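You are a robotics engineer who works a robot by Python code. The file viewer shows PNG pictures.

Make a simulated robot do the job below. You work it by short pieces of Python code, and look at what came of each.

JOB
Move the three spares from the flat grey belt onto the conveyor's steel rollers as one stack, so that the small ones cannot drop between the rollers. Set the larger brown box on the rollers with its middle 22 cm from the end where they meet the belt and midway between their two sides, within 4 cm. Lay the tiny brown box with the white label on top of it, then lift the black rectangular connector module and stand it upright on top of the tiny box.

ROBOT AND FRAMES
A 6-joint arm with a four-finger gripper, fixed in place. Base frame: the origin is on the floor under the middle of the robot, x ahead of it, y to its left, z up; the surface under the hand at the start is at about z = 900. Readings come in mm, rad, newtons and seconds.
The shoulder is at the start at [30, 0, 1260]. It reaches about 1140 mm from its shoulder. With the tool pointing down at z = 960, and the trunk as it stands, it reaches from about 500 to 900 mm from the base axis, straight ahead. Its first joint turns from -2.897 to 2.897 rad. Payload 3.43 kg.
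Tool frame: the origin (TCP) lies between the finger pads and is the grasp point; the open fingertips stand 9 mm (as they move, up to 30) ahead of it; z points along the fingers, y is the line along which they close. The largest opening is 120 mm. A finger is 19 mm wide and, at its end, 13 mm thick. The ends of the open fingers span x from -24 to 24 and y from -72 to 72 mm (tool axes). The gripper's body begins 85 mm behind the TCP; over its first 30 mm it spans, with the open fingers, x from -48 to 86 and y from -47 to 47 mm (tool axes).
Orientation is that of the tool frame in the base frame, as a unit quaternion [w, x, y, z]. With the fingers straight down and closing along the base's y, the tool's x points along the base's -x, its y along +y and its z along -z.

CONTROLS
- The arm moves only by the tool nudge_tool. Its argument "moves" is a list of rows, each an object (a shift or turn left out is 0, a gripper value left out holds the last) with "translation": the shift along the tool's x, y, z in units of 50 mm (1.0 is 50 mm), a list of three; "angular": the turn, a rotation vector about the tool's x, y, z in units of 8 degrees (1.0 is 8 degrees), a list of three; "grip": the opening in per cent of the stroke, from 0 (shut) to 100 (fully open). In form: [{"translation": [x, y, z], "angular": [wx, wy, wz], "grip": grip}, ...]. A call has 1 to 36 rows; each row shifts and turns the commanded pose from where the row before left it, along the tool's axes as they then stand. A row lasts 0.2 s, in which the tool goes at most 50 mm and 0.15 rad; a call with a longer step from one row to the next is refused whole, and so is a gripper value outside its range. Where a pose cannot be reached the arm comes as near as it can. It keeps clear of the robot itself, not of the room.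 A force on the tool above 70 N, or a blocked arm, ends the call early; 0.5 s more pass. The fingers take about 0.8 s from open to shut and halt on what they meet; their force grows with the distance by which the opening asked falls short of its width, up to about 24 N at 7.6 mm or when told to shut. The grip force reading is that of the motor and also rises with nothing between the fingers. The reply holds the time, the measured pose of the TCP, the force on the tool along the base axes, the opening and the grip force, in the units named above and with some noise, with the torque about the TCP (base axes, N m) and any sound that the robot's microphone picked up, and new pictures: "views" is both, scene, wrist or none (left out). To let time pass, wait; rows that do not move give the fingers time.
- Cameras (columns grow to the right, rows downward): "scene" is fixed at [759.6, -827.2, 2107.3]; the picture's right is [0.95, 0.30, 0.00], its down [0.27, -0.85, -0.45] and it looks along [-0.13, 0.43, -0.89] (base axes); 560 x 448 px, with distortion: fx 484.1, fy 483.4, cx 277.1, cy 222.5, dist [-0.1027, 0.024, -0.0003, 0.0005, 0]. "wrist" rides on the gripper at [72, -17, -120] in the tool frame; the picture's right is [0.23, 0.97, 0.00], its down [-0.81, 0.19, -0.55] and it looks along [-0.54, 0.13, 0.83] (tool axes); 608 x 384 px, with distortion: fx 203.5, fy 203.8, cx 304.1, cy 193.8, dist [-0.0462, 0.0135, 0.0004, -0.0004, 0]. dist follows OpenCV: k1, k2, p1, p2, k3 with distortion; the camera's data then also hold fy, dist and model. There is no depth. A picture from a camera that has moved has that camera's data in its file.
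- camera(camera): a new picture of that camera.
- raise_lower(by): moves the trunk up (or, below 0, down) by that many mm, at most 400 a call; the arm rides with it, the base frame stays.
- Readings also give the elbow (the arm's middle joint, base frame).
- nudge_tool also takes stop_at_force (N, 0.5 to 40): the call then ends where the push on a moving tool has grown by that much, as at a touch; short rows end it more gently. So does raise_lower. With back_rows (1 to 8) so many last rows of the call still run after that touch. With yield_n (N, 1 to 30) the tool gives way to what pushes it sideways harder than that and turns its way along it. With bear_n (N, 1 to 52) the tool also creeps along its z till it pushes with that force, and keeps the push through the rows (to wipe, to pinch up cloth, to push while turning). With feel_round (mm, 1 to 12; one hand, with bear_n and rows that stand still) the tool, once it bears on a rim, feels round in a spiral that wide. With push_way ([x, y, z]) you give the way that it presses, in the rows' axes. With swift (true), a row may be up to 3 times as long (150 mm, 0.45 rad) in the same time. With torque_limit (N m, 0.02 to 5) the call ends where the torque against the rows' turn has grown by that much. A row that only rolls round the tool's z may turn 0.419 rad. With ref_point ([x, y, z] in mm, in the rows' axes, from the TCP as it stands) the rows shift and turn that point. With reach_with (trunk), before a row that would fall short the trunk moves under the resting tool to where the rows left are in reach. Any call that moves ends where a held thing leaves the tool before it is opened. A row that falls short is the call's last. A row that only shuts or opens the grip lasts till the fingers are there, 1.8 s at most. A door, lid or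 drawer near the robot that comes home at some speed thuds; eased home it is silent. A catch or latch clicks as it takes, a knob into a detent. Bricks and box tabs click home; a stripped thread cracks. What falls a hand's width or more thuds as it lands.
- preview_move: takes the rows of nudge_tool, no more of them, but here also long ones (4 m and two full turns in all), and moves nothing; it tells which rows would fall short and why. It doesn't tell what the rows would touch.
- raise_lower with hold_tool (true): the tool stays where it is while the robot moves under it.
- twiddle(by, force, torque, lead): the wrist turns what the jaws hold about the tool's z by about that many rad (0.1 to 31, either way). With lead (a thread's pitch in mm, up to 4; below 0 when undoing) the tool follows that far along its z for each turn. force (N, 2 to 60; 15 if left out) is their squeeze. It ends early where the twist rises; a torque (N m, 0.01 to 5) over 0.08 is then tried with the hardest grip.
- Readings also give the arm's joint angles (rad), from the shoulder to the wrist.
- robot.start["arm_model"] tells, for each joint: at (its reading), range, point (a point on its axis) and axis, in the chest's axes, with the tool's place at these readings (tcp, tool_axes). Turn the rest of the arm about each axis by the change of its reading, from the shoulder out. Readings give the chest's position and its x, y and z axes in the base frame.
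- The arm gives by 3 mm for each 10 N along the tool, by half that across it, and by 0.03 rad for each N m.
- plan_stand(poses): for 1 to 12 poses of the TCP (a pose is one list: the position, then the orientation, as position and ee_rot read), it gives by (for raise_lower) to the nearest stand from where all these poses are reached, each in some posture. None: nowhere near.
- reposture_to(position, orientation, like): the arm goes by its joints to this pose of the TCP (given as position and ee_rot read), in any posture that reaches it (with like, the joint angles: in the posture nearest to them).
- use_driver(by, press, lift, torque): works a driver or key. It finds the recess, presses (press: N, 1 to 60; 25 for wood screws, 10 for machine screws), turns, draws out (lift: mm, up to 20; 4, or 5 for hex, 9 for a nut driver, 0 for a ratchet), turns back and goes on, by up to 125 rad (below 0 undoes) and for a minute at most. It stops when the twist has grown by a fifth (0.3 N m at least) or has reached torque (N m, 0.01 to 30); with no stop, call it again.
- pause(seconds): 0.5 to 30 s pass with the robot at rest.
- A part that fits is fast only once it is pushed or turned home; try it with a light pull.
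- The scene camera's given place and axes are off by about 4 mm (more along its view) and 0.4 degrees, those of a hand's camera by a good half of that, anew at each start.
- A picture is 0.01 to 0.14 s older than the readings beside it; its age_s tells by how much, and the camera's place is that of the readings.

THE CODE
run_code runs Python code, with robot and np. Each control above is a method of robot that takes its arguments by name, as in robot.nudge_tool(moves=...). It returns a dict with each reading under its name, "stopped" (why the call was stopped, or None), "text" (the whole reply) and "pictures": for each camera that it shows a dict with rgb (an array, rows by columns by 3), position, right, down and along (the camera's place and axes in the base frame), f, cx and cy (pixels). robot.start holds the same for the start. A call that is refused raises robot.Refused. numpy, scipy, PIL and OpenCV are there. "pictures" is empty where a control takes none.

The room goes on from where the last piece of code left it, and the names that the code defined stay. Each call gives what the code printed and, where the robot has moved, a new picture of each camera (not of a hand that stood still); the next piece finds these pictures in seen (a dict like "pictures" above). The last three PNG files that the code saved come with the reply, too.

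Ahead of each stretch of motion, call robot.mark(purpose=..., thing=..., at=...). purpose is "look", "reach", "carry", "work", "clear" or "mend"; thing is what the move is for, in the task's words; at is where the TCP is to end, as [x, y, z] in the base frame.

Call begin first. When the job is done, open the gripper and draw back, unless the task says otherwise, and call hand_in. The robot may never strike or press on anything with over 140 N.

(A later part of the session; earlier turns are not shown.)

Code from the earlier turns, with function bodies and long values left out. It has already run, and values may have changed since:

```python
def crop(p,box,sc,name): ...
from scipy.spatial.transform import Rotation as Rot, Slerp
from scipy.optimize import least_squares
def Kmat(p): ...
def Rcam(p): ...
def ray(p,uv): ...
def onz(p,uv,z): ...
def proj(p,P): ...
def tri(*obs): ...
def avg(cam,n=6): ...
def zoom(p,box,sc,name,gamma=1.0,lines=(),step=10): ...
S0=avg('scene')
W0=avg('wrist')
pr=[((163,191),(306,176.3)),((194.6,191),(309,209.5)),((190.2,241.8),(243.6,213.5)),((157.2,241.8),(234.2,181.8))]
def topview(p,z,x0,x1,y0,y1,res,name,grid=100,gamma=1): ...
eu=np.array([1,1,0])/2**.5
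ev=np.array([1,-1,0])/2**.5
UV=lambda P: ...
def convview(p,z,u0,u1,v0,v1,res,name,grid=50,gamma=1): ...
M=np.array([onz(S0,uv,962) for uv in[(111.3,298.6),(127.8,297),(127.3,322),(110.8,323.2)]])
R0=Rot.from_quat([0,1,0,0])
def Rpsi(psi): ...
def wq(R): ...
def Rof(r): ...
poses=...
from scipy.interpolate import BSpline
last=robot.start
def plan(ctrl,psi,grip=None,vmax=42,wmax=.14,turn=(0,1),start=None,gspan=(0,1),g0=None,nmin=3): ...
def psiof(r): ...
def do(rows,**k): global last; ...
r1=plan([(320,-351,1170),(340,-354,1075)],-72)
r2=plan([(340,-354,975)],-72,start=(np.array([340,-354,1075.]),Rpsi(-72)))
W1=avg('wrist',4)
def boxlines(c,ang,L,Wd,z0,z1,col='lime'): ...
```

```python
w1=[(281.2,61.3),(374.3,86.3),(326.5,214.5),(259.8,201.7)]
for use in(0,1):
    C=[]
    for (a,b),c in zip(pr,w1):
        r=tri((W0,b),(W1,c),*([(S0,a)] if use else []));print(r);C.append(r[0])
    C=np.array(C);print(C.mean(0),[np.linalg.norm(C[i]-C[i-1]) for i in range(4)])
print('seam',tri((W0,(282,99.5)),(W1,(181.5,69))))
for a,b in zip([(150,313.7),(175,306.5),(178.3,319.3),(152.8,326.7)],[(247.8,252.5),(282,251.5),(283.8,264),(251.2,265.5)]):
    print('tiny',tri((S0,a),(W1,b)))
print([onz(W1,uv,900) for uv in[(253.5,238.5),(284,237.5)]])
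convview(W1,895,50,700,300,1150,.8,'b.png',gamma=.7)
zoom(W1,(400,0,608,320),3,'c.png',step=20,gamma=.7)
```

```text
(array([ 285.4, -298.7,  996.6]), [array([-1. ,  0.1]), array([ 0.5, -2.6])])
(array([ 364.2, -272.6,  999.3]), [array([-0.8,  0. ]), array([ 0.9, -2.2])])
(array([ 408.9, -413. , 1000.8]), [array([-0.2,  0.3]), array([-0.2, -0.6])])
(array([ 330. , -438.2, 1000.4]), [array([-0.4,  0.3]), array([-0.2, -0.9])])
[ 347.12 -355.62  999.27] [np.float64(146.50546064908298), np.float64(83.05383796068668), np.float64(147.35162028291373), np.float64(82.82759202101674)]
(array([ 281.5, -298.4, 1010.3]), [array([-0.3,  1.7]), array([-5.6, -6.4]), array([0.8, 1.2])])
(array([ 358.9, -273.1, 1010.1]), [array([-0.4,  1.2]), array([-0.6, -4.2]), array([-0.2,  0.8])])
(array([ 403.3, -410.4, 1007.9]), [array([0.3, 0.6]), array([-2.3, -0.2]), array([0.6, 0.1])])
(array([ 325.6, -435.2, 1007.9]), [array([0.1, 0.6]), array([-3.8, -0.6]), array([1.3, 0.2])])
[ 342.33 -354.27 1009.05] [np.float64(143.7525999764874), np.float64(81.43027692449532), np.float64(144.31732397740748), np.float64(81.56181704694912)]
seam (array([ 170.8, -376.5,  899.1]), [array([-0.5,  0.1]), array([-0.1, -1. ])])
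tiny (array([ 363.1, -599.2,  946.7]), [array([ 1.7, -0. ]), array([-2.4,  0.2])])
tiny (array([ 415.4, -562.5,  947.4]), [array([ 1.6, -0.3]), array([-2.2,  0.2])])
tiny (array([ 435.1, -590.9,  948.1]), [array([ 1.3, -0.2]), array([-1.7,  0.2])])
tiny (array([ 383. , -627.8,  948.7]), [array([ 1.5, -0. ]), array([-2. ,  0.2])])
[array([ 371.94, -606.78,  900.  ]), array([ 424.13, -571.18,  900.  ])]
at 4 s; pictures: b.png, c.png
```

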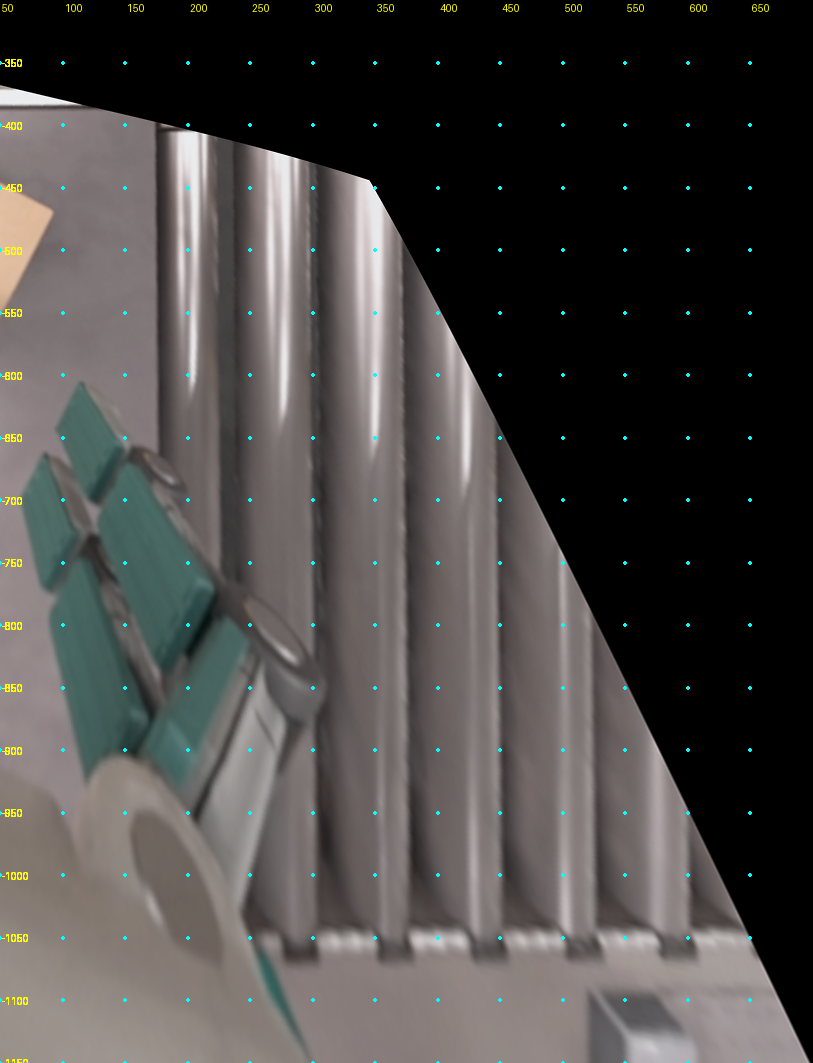

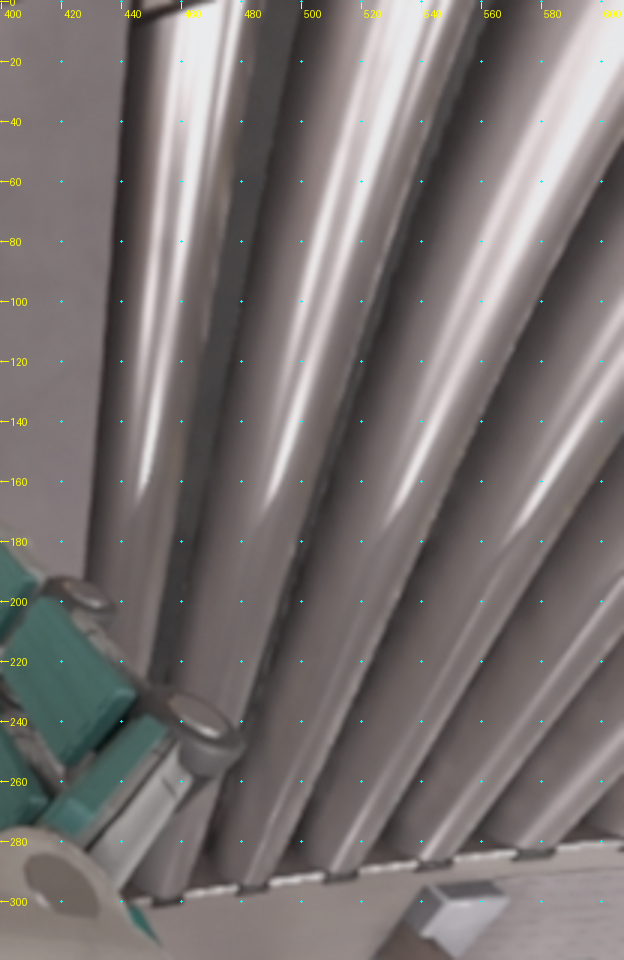

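```python
def corr(p,d):
    q=dict(p);R=Rcam(p);u,_,vt=np.linalg.svd(R);R=u@vt
    q['position']=p['position']+R.T@d[:3];R2=Rot.from_rotvec(np.radians(d[3:6])).as_matrix()@R
    q['right'],q['down'],q['along']=R2;return q
Rt=Rof(robot.start);w=robot.start['pictures']['wrist']
WT=dict(W1);WT['position']=Rt.inv().apply(w['position']-np.array(robot.start['position']))
for k in('right','down','along'):WT[k]=Rt.inv().apply(w[k])
print(WT['position'])
tips=[(x,y,9) for y in(-59.75,59.75) for x in(24,5,-5,-24)]
tipuv=np.array([(222.7,135),(222.3,160.5),(222,172),(222,193),(392.5,172),(381,192),(377,202),(367,219)])
print(proj(WT,tips)-tipuv)
views={'S':S0,'W0':W0,'W1':W1}
obs={}
for i,((a,b),c) in enumerate(zip(pr,w1)):obs['box%d'%i]={'S':a,'W0':b,'W1':c}
obs['seam']={'S':(122.7,222),'W0':(282,99.5),'W1':(181.5,69)}
obs['beltc']={'S':(225.3,176.5),'W0':(346.5,204)}
obs['gland']={'S':(116.5,307.3),'W0':(141.3,146.5)}
for i,(a,b) in enumerate(zip([(150,313.7),(175,306.5),(178.3,319.3),(152.8,326.7)],[(247.8,252.5),(282,251.5),(283.8,264),(251.2,265.5)])):obs['tiny%d'%i]={'S':a,'W1':b}
for i,(a,b) in enumerate(zip([(379.5,362.5),(404.5,348),(429,334),(452.5,320.5)],[(454.5,300.5),(484,296.3),(513.5,292),(544.5,287.7)])):obs['b%d'%(i+2)]={'S':a,'W1':b}
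def BA(show=True):
    names=list(obs);X0=np.array([tri(*[(views[k],uv) for k,uv in obs[n].items()])[0] for n in names])
    wk=[k for k in views if k[0]=='W'];nw=len(wk)
    def cams(x):
        return {k:(corr(v,x[:6]) if k[0]=='S' else corr(v,x[6:12]+x[13+6*wk.index(k):19+6*wk.index(k)])) for k,v in views.items()}
    def f(x):
        c=cams(x);X=x[13+6*nw:].reshape(-1,3)
        r=[x[:6]/[4,4,6,.4,.4,.4],x[6:12]/[2.2,2.2,3,.25,.25,.25],[x[12]/2],x[13:13+6*nw]/np.tile([.4,.4,.4,.08,.08,.08],nw)]
        for n,P in zip(names,X):
            for k,uv in obs[n].items(): r.append((proj(c[k],P)[0]-uv)/.5)
        r.append(((proj(corr(WT,x[6:12]),np.array(tips)+[0,0,x[12]])-tipuv)/1.2).ravel())
        return np.concatenate(r)
    s=least_squares(f,np.r_[np.zeros(13+6*nw),X0.ravel()],loss='soft_l1');x=s.x
    print('scene',x[:6],'wrist',x[6:12],'tip',x[12],'cost',s.cost)
    X=dict(zip(names,x[13+6*nw:].reshape(-1,3)));c=cams(x)
    if show:
        for n in names:print(n,X[n],UV(X[n])[:2],[round(float(np.linalg.norm(proj(c[k],X[n])[0]-uv)),1) for k,uv in obs[n].items()])
    return x[:6],x[6:12],X
dS,dW,X=BA()
def rect(C):
    C=np.array(C);a=(C[1]-C[0]+C[2]-C[3])/2;b=(C[3]-C[0]+C[2]-C[1])/2
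    print('centre',C.mean(0),'sides',round(np.linalg.norm(a),1),round(np.linalg.norm(b),1),'ang',np.degrees([np.arctan2(a[1],a[0]),np.arctan2(b[1],b[0])]))
rect([X['box%d'%i] for i in range(4)]);rect([X['tiny%d'%i] for i in range(4)])
```

```text
[  71.1  -18.4 -119.9]
[[ 0.63 -5.67]
 [ 0.37 -3.93]
 [ 0.39 -2.59]
 [-0.01 -1.62]
 [ 3.41 -3.3 ]
 [ 3.24 -1.3 ]
 [ 1.65 -0.82]
 [ 1.93  0.29]]
scene [ 1.91  0.27 -2.43  0.35 -0.28  0.13] wrist [ 1.42 -2.33 -2.56  0.28  0.15 -0.19] tip 0.21141764441801644 cost 10.374107139874754
box0 [ 285.41 -297.48  997.37] [ -8.54 412.16] [0.6, 0.6, 0.3]
box1 [ 365.   -271.5   998.32] [ 66.12 450.08] [0.1, 0.4, 0.1]
box2 [ 410.3  -413.5   999.08] [ -2.26 582.51] [0.2, 0.2, 0.2]
box3 [ 329.98 -438.76  998.89] [-76.93 543.58] [0.2, 0.2, 0.1]
seam [ 169.67 -375.28  897.32] [-145.39  385.34] [0.6, 0.2, 0.2]
beltc [ 397.87 -150.14  898.83] [175.17 387.5 ] [0.3, 0.3]
gland [ 298.36 -625.16  985.96] [-231.08  653.03] [0.2, 0.2]
tiny0 [ 367.35 -605.26  939.61] [-168.22  687.74] [0.1, 0.0]
tiny1 [ 421.09 -568.38  939.97] [-104.15  699.66] [0.3, 0.2]
tiny2 [ 440.84 -597.1   941.57] [-110.49  733.94] [0.1, 0.1]
tiny3 [ 387.45 -634.22  942.49] [-174.5   722.43] [0.3, 0.3]
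b2 [ 944.02 -543.67  902.55] [ 283.09 1051.95] [0.2, 0.2]
b3 [ 997.2  -489.47  902.65] [ 359.02 1051.23] [0.2, 0.2]
b4 [1050.89 -436.24  901.47] [ 434.62 1051.56] [0.1, 0.1]
b5 [1104.51 -382.96  900.18] [ 510.21 1051.8 ] [0.2, 0.1]
centre [ 347.67 -355.31  998.42] sides 84.0 148.6 ang [ 17.77 -72.4 ]
centre [ 404.18 -601.24  940.91] sides 65.1 35.1 ang [ 34.64 -55.37]
at 4 s; pictures: none, as the robot has not moved
```

```python
robot.mark(purpose='reach',thing='larger brown box',at=[347.5,-355.3,972])
rows=plan([(347.5,-355.3,1030),(347.5,-355.3,972)],-72.3,vmax=28)
rows+=[{'translation':[0,0,0]},{'grip':55}]
do(rows)
print(last['text'])
```

```text
7 rows | pos [349.2, -355.4, 974.4] ypr [-72.34  -0.3   -0.21] F [-2.5, 2.5, 11.9] T [-0.14, 0.35, -0.25] w 111.2 ff 13.4 stop None
    chest axes: [[1.0, -0.0002, -0.0013], [0.0002, 1.0, 0.0005], [0.0013, -0.0005, 1.0]] {}
time_s: 5.8
position: [349.2, -355.4, 974.4]
ee_rot: [0.001, 0.59, 0.807, -0.003]
contact_force: [-2.5, 2.5, 11.9]
mean force: [1.52, 2.34, 14.46]
torque: [-0.14, 0.35, -0.25]
grip_width: 111.2
finger_force: 13.4
joint angles: [0.838, 0.675, 0.0, 2.838, -0.005, 1.566, 0.424]
elbow: [205.3, -192.6, 1585.3]
joints allow a turn about the tool's z of: [2.443, -3.316]
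trunk travel left (down, up): [-247.0, 293.0]
chest position: [1.3, -1.4, 1259.8]
chest axes: [[1.0, -0.0002, -0.0013], [0.0002, 1.0, 0.0005], [0.0013, -0.0005, 1.0]]
at 6 s; pictures: scene, wrist
```

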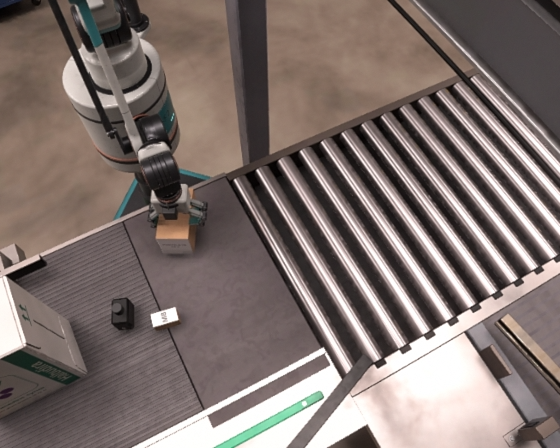

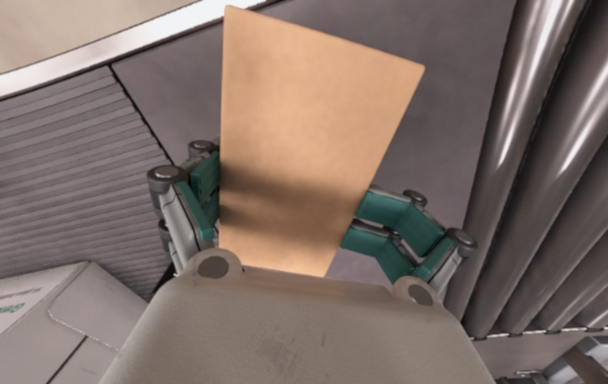

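```python
r=robot.camera(camera='wrist');print(r['text'])
W2=corr(avg('wrist',4),dW);S2=corr(avg('scene',4),dS)
L=boxlines((347.5,-355.3),-72.3,148,84,899,999)
zoom(W2,(120,0,500,320),3,'a.png',lines=L,step=20)
zoom(S2,(135,170,225,270),10,'b.png',lines=L,gamma=.7)
```

```text
taken
at 6 s; pictures: a.png, b.png
```

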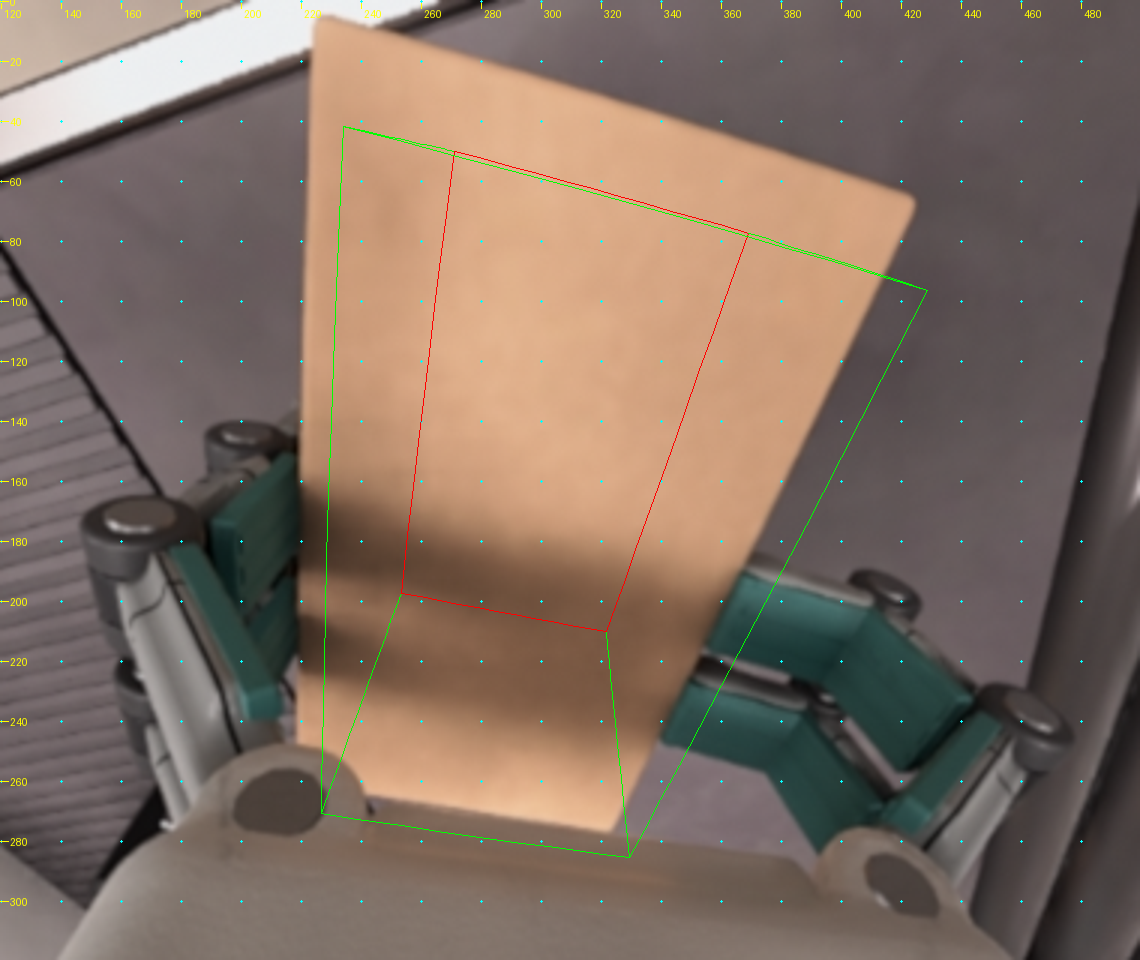

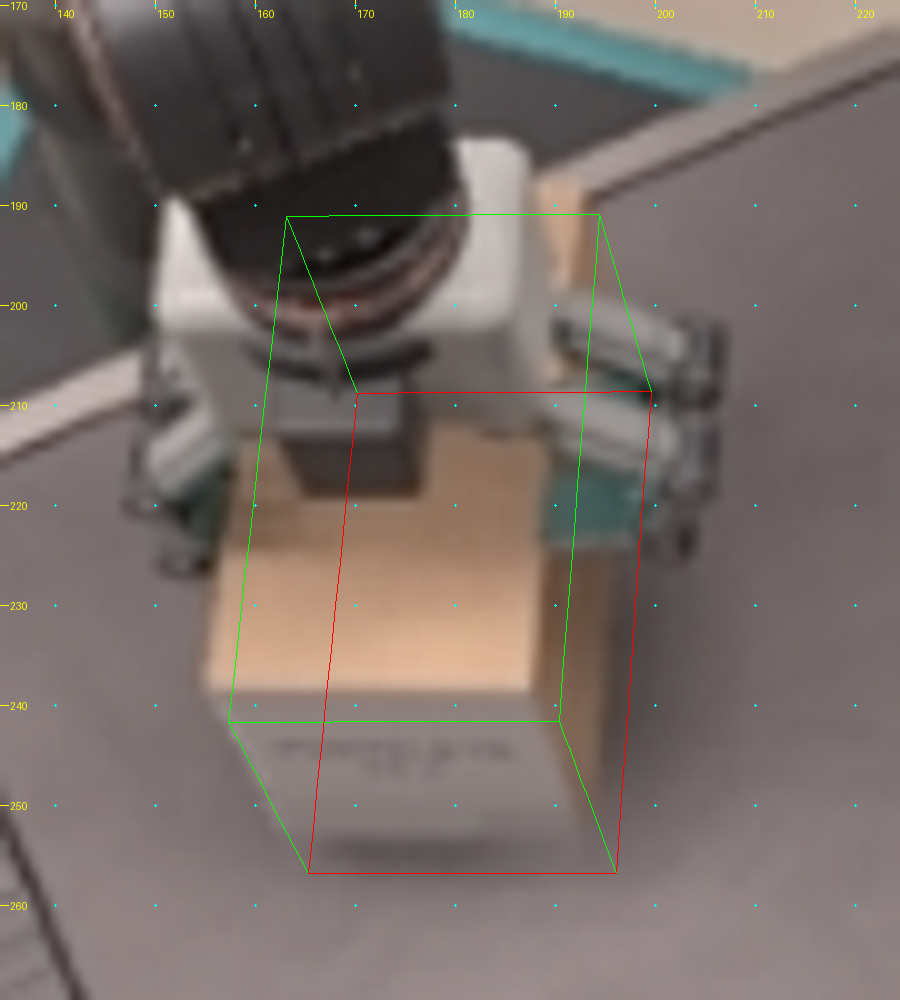

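```python
def fingerview(p,x,name):
    q=corr(WT,dW);q['rgb']=p['rgb']
    R=np.array([[0,1,0],[0,0,-1],[-1,0,0.]])
    for k in('position','right','down','along'):q[k]=R@q[k]
    return topview(q,-x,-130,130,-50,100,.25,name,grid=10,gamma=.6)
a=fingerview(W1,24,'a.png');b=fingerview(W2,24,'b.png')
for uv in[(224,5),(425.5,66),(323,277)]:print(onz(W2,uv,999))
for uv in[(192.7,187.3),(187.5,238.3),(155,238.3)]:print(onz(S2,uv,999))
print(tri((W2,(425.5,66)),(S2,(192.7,187.3))),tri((W2,(323,277)),(S2,(187.5,238.3))))
```

```text
[ 278.05 -289.12  999.  ]
[ 354.86 -264.9   999.  ]
[ 398.81 -405.73  999.  ]
[ 356.3  -263.01  999.  ]
[ 399.5  -406.62  999.  ]
[ 320.3  -431.64  999.  ]
(array([ 355.8, -263.6,  998. ]), [array([ 2.7, -1.8]), array([-0.2,  0.3])]) (array([ 399.3, -406.4,  998.4]), [array([ 0., -0.]), array([-0.,  0.])])
at 6 s; pictures: a.png, b.png
```

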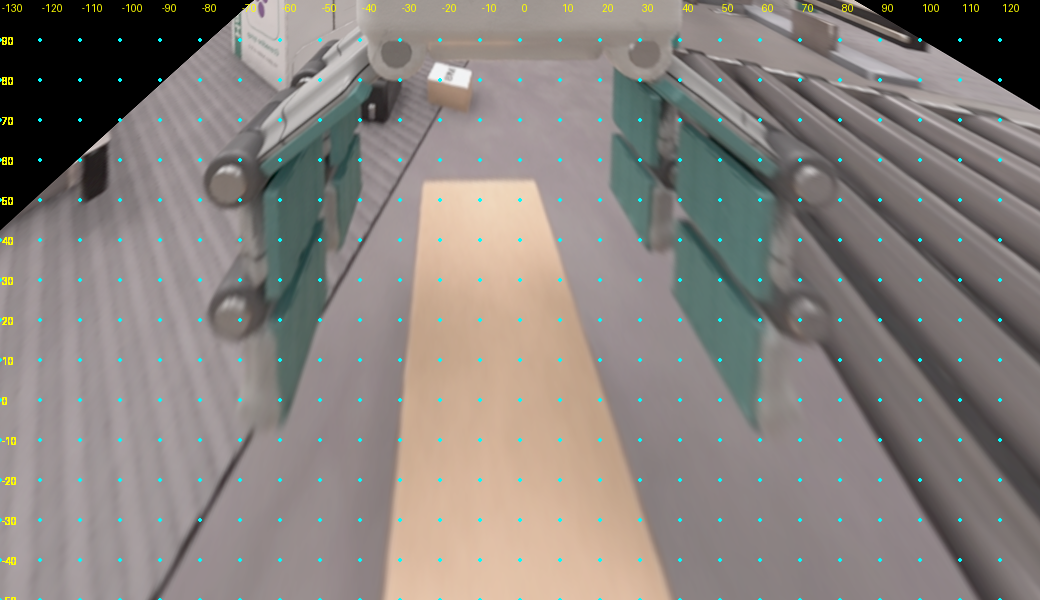

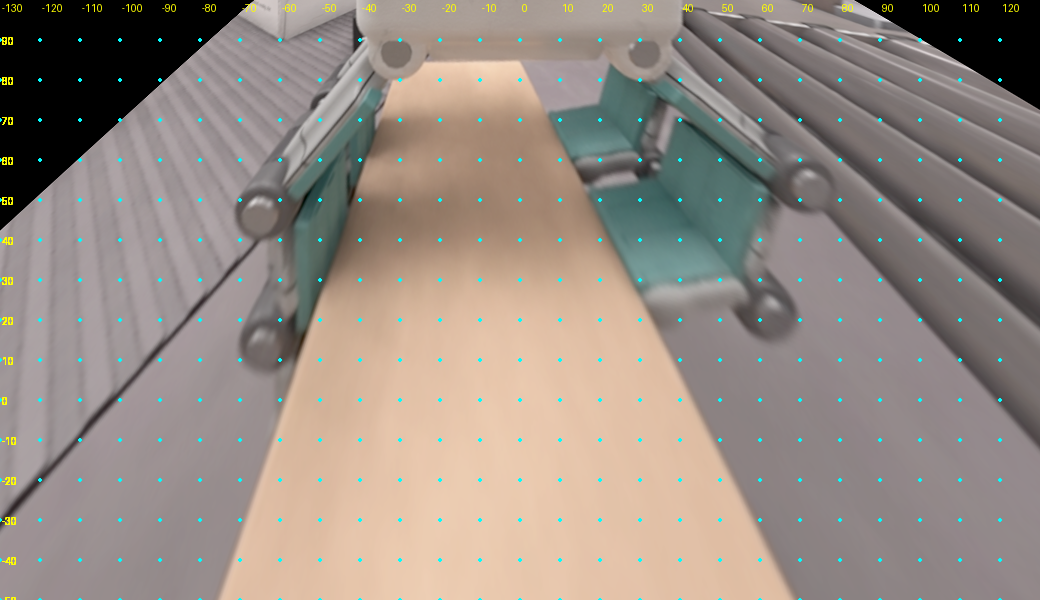

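```python
robot.mark(purpose='mend',thing='larger brown box',at=[338.3,-347.8,988])
rows=[{'grip':100}]+plan([(338.3,-347.8,988)],-72.8,vmax=10,start=(np.array([348.3,-355.3,972.5]),Rpsi(-72.3)))
do(rows)
W3=corr(avg('wrist',4),dW);S3=corr(avg('scene',3),dS)
L=boxlines((338.3,-347.8),-72.8,148,84,899,999)
zoom(W3,(120,0,500,320),3,'a.png',lines=L,step=20)
b=fingerview(W3,24,'b.png');print(last['time_s'])
```

```text
4 rows | pos [337.9, -348.0, 988.0] ypr [-72.59  -0.51   0.09] F [-0.2, 0.4, 0.1] T [0.0, 0.02, 0.01] w 120.0 ff 0.5 stop None
    chest axes: [[1.0, 0.0, -0.0018], [0.0, 1.0, 0.001], [0.0018, -0.001, 1.0]] {}
8.1
at 8 s; pictures: scene, wrist, a.png, b.png
```

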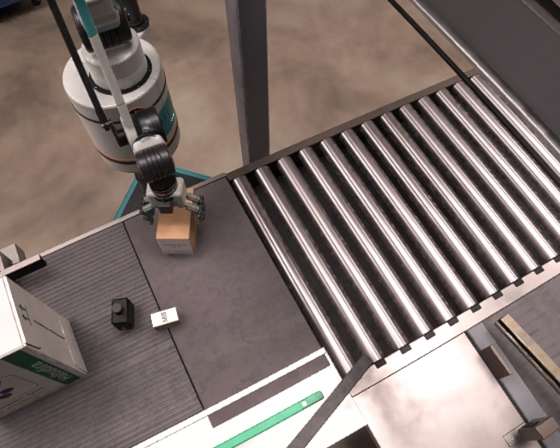

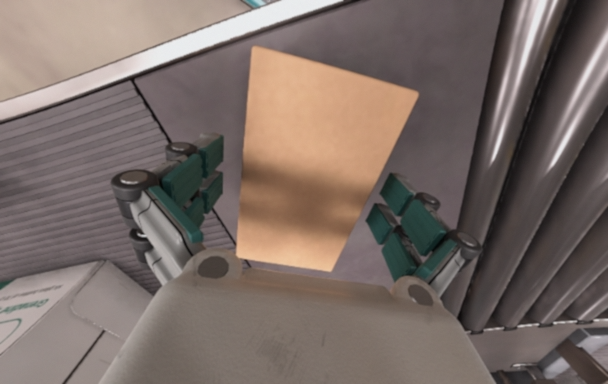

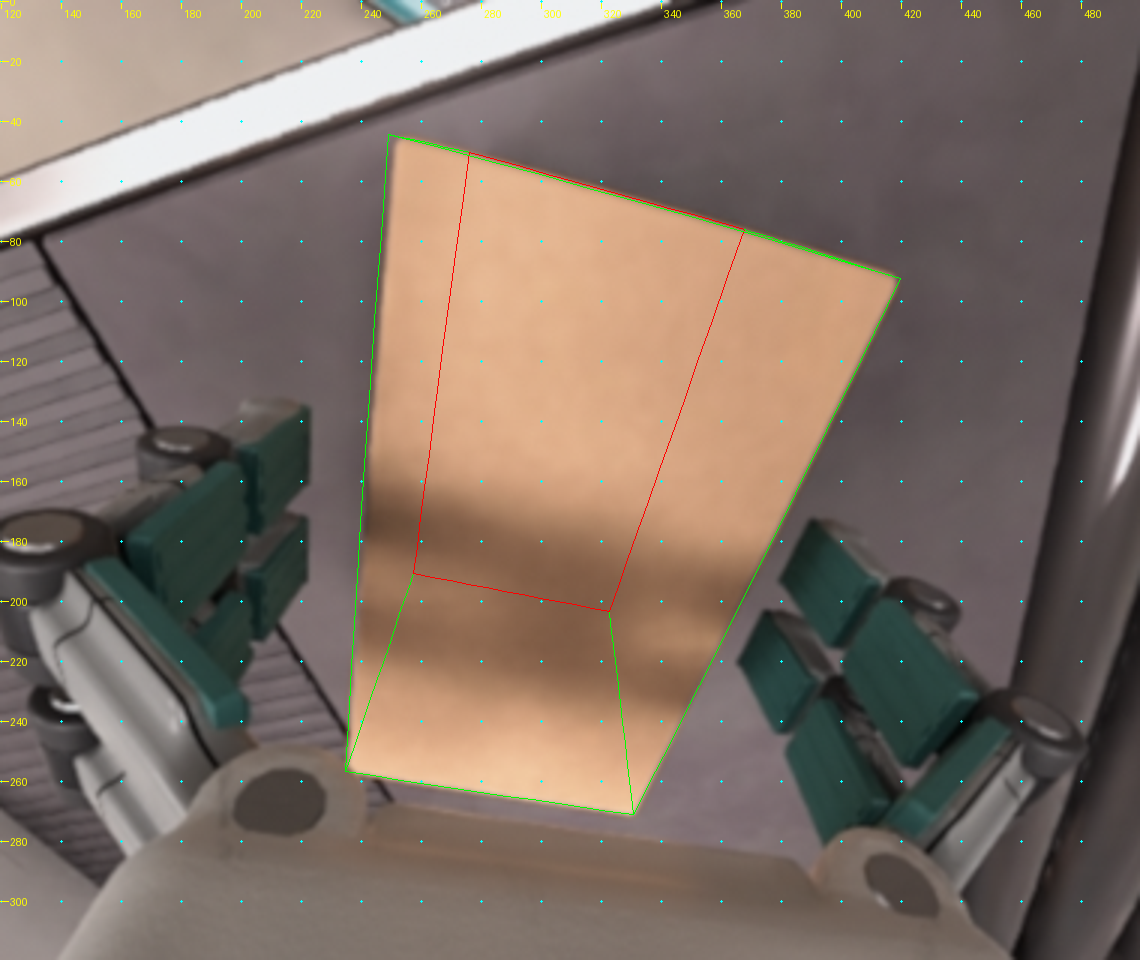

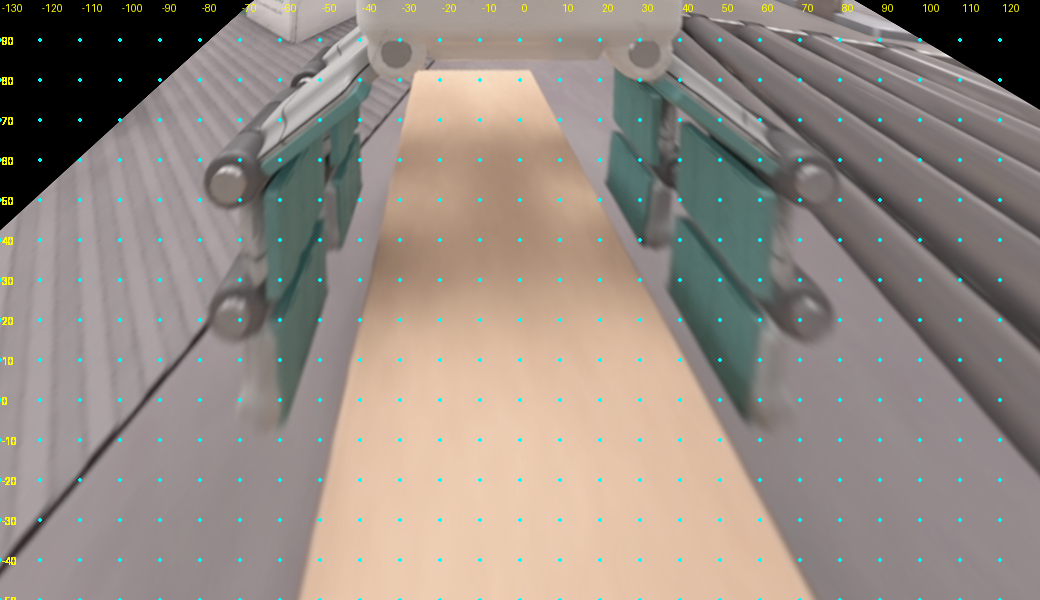

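```python
robot.mark(purpose='reach',thing='larger brown box',at=[338,-348,988])
do([{'grip':73},{'grip':65}])
W4=corr(avg('wrist',3),dW)
b=fingerview(W4,24,'b.png');print(last['text'])
```

```text
2 rows | pos [337.4, -347.5, 988.7] ypr [-72.76  -0.37   0.27] F [0.7, 0.2, 2.0] T [0.0, 0.06, -0.07] w 83.7 ff 13.9 stop None
    chest axes: [[1.0, 0.0, -0.0019], [0.0, 1.0, 0.001], [0.0019, -0.001, 1.0]] {}
time_s: 9.7
position: [337.4, -347.5, 988.7]
ee_rot: [0.004, 0.593, 0.805, 0.0]
contact_force: [0.7, 0.2, 2.0]
mean force: [0.17, 0.02, 0.96]
torque: [0.0, 0.06, -0.07]
grip_width: 83.7
finger_force: 13.9
joint angles: [0.852, 0.621, 0.0, 2.829, 0.003, 1.562, 0.417]
elbow: [190.4, -184.0, 1598.8]
joints allow a turn about the tool's z of: [2.443, -3.316]
trunk travel left (down, up): [-247.0, 293.0]
chest position: [2.1, -2.0, 1259.8]
chest axes: [[1.0, 0.0, -0.0019], [0.0, 1.0, 0.001], [0.0019, -0.001, 1.0]]
at 10 s; pictures: scene, wrist, b.png
```

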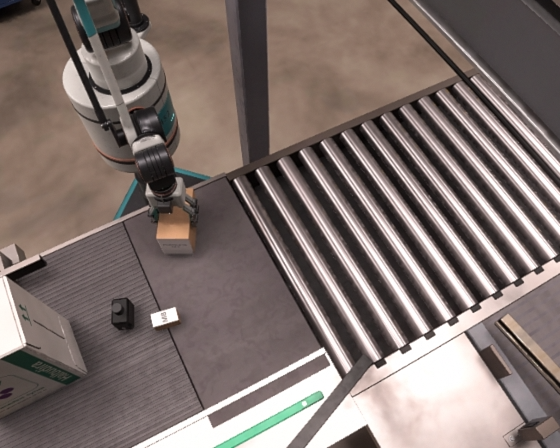

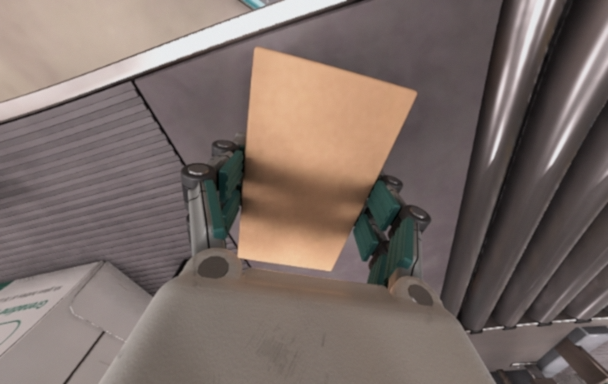

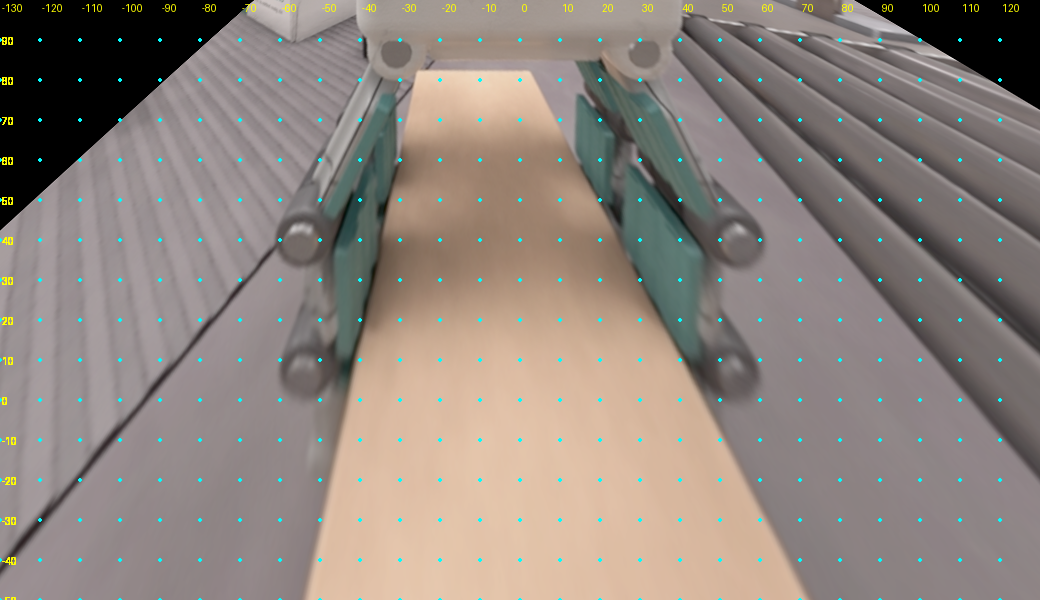

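```python
tgt=395.5*eu+722*ev;print(tgt)
robot.mark(purpose='carry',thing='larger brown box',at=[float(tgt[0]),float(tgt[1]),989])
do(plan([(338,-348,1015),(346,-346,1035)],-73,vmax=16))
W5=corr(avg('wrist',3),dW)
b=fingerview(W5,24,'b.png')
rc=plan([(380,-340,1065),(tgt[0]-10,tgt[1],1065),(tgt[0],tgt[1],1015)],-135,vmax=36)
print(len(rc),robot.preview_move(moves=rc)['text'])
```

```text
[ 790.19 -230.87    0.  ]
4 rows | pos [344.9, -348.5, 1032.8] ypr [-72.5    0.07   0.09] F [0.3, 0.4, -0.9] T [-0.01, 0.02, 0.02] w 83.7 ff 13.6 stop None
    chest axes: [[1.0, 0.0, -0.002], [0.0, 1.0, 0.0011], [0.002, -0.0011, 1.0]] {}
18 every row is in reach
at 11 s; pictures: scene, wrist, b.png
```

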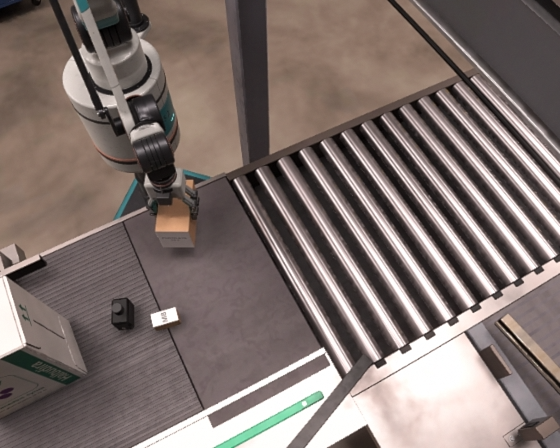

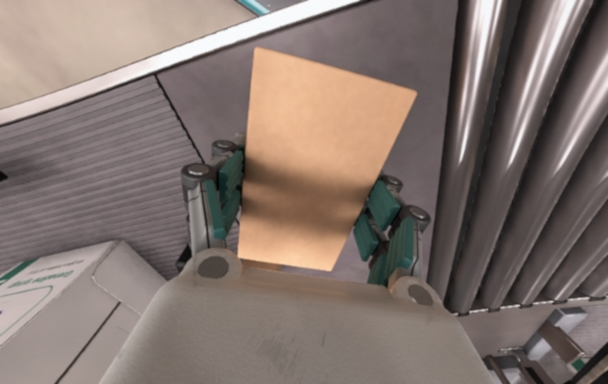

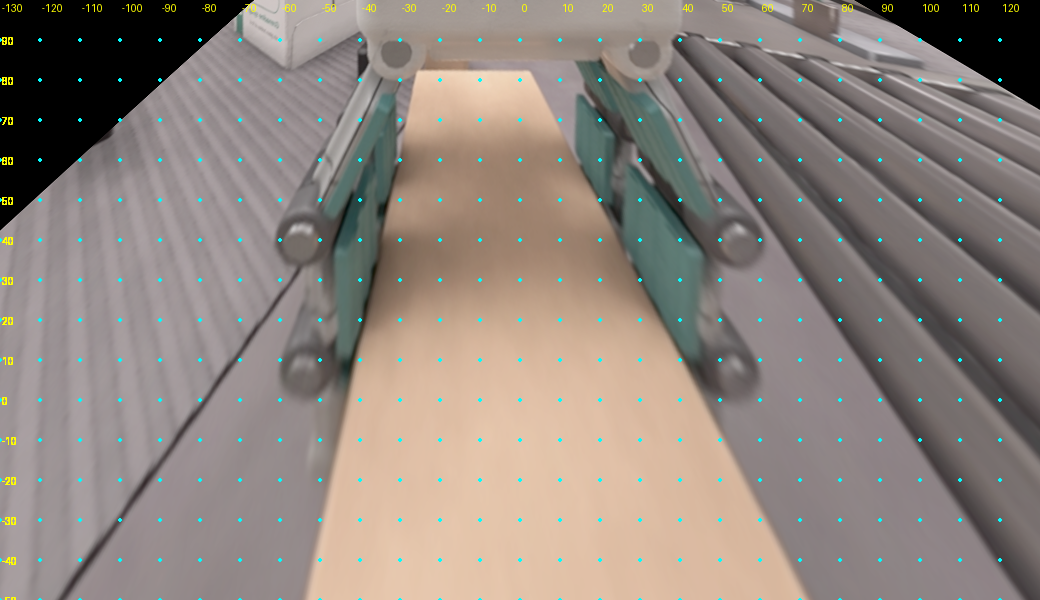

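```python
do(rc)
W6=corr(avg('wrist',4),dW);S6=corr(avg('scene',3),dS)
print(UV(np.array(last['position'])))
convview(W6,900,100,700,380,1100,.7,'a.png',gamma=.7)
```

```text
18 rows | pos [792.6, -232.6, 1013.7] ypr [-135.44    0.15   -0.06] F [-0.7, 0.5, -1.2] T [0.01, 0.0, 0.02] w 83.7 ff 14.2 stop None
    chest axes: [[1.0, 0.0, -0.0044], [0.0, 1.0, 0.0006], [0.0044, -0.0006, 1.0]] {}
[ 395.98  724.93 1013.7 ]
at 15 s; pictures: scene, wrist, a.png
```

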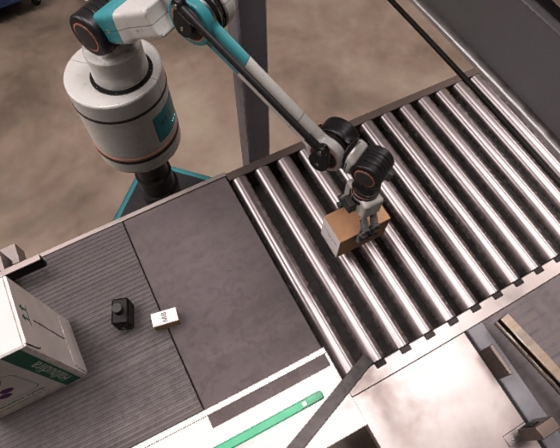

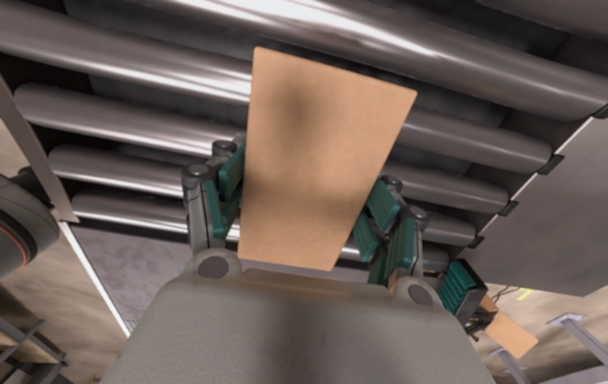

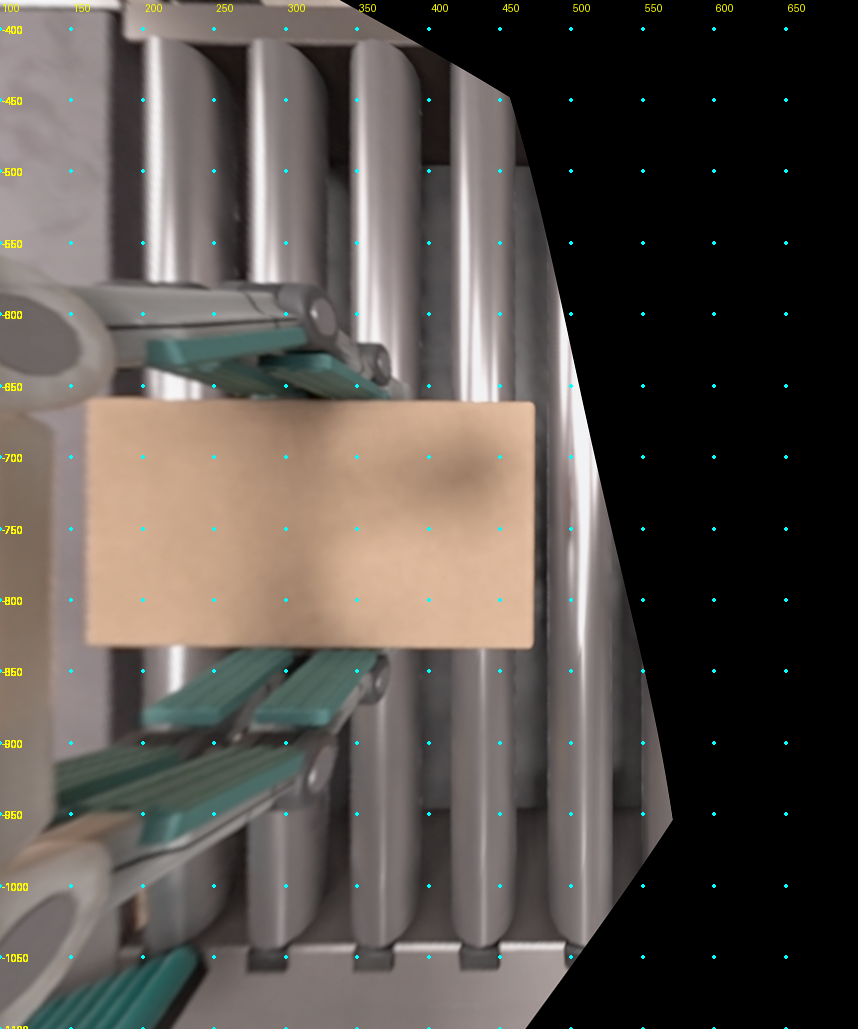

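```python
t=397.5*eu+725*ev
do(plan([(t[0],t[1],998),(t[0],t[1],982)],-135.2,vmax=4),stop_at_force=3.5)
print(UV(np.array(last['position'])))
```

```text
11 rows | pos [792.5, -231.4, 988.3] ypr [-135.44   -0.04    0.11] F [0.3, -0.4, 0.4] T [-0.06, 0.02, -0.01] w 83.7 ff 14.2 stop stopped in row 10: the force on the tool changed by as much as was asked; the commanded pose now lies on the row's line, as far along as the tool got
    stopped in row 10: the force on the tool changed by as much as was asked; the commanded pose now lies on the row's line, as far along as the tool got {}
[396.76 724.01 988.3 ]
at 17 s; pictures: scene, wrist
```

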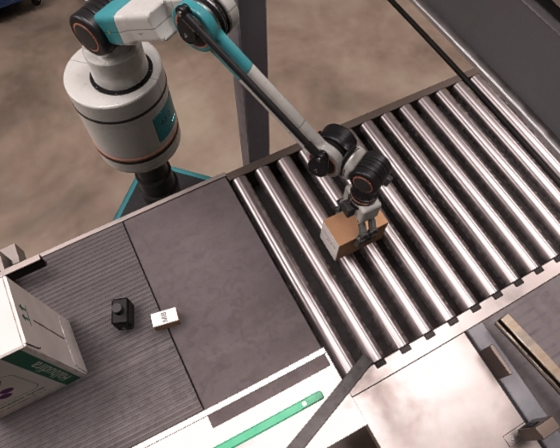

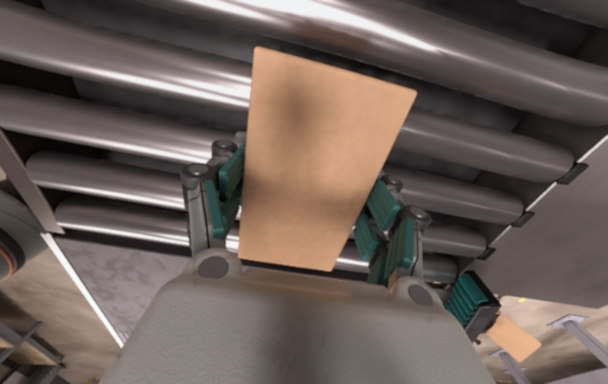

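```python
p=np.array(last['position'])
robot.mark(purpose='clear',thing='larger brown box',at=[float(p[0]),float(p[1]),1035])
do([{'grip':90}])
do(plan([(p[0],p[1],1035)],-135.4,vmax=22))
W7=avg('wrist',3)
robot.mark(purpose='reach',thing='tiny brown box with the white label',at=[404,-601,939])
do(plan([(p[0]-10,p[1]-10,1075),(415,-590,1075),(404,-601,1005)],-145.4,grip=55,gspan=(.45,1)))
W8=avg('wrist',4);S8=avg('scene',4)
zoom(corr(W7,dW),(200,30,440,260),4,'a.png',lines=boxlines((792.5,-231.4),44.6,148,84,899,999),step=20)
zoom(corr(W8,dW),(220,80,400,280),5,'b.png',lines=boxlines((404,-601),34.6,65,35,899,940),step=10,gamma=.7)
```

```text
1 rows | pos [792.3, -231.4, 988.7] ypr [-135.33    0.      0.  ] F [0.2, -0.8, -0.5] T [0.01, 0.01, -0.02] w 108.1 ff 0.1 stop None
    chest axes: [[1.0, 0.0, -0.0042], [0.0, 1.0, 0.0006], [0.0042, -0.0006, 1.0]] {}
3 rows | pos [792.3, -230.2, 1033.2] ypr [-135.33    0.      0.  ] F [-0.4, 0.0, -0.2] T [-0.03, -0.05, 0.01] w 108.1 ff 0.1 stop None
    chest axes: [[1.0, 0.0, -0.004], [0.0, 1.0, 0.0004], [0.004, -0.0004, 1.0]] {}
18 rows | pos [408.6, -602.2, 1008.6] ypr [-145.09   -0.26   -0.32] F [0.0, 0.8, 0.0] T [-0.01, 0.06, 0.0] w 66.2 ff 0.0 stop None
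    chest axes: [[1.0, -0.0001, -0.0023], [0.0001, 1.0, 0.0024], [0.0023, -0.0024, 1.0]] {}
at 23 s; pictures: scene, wrist, a.png, b.png
```

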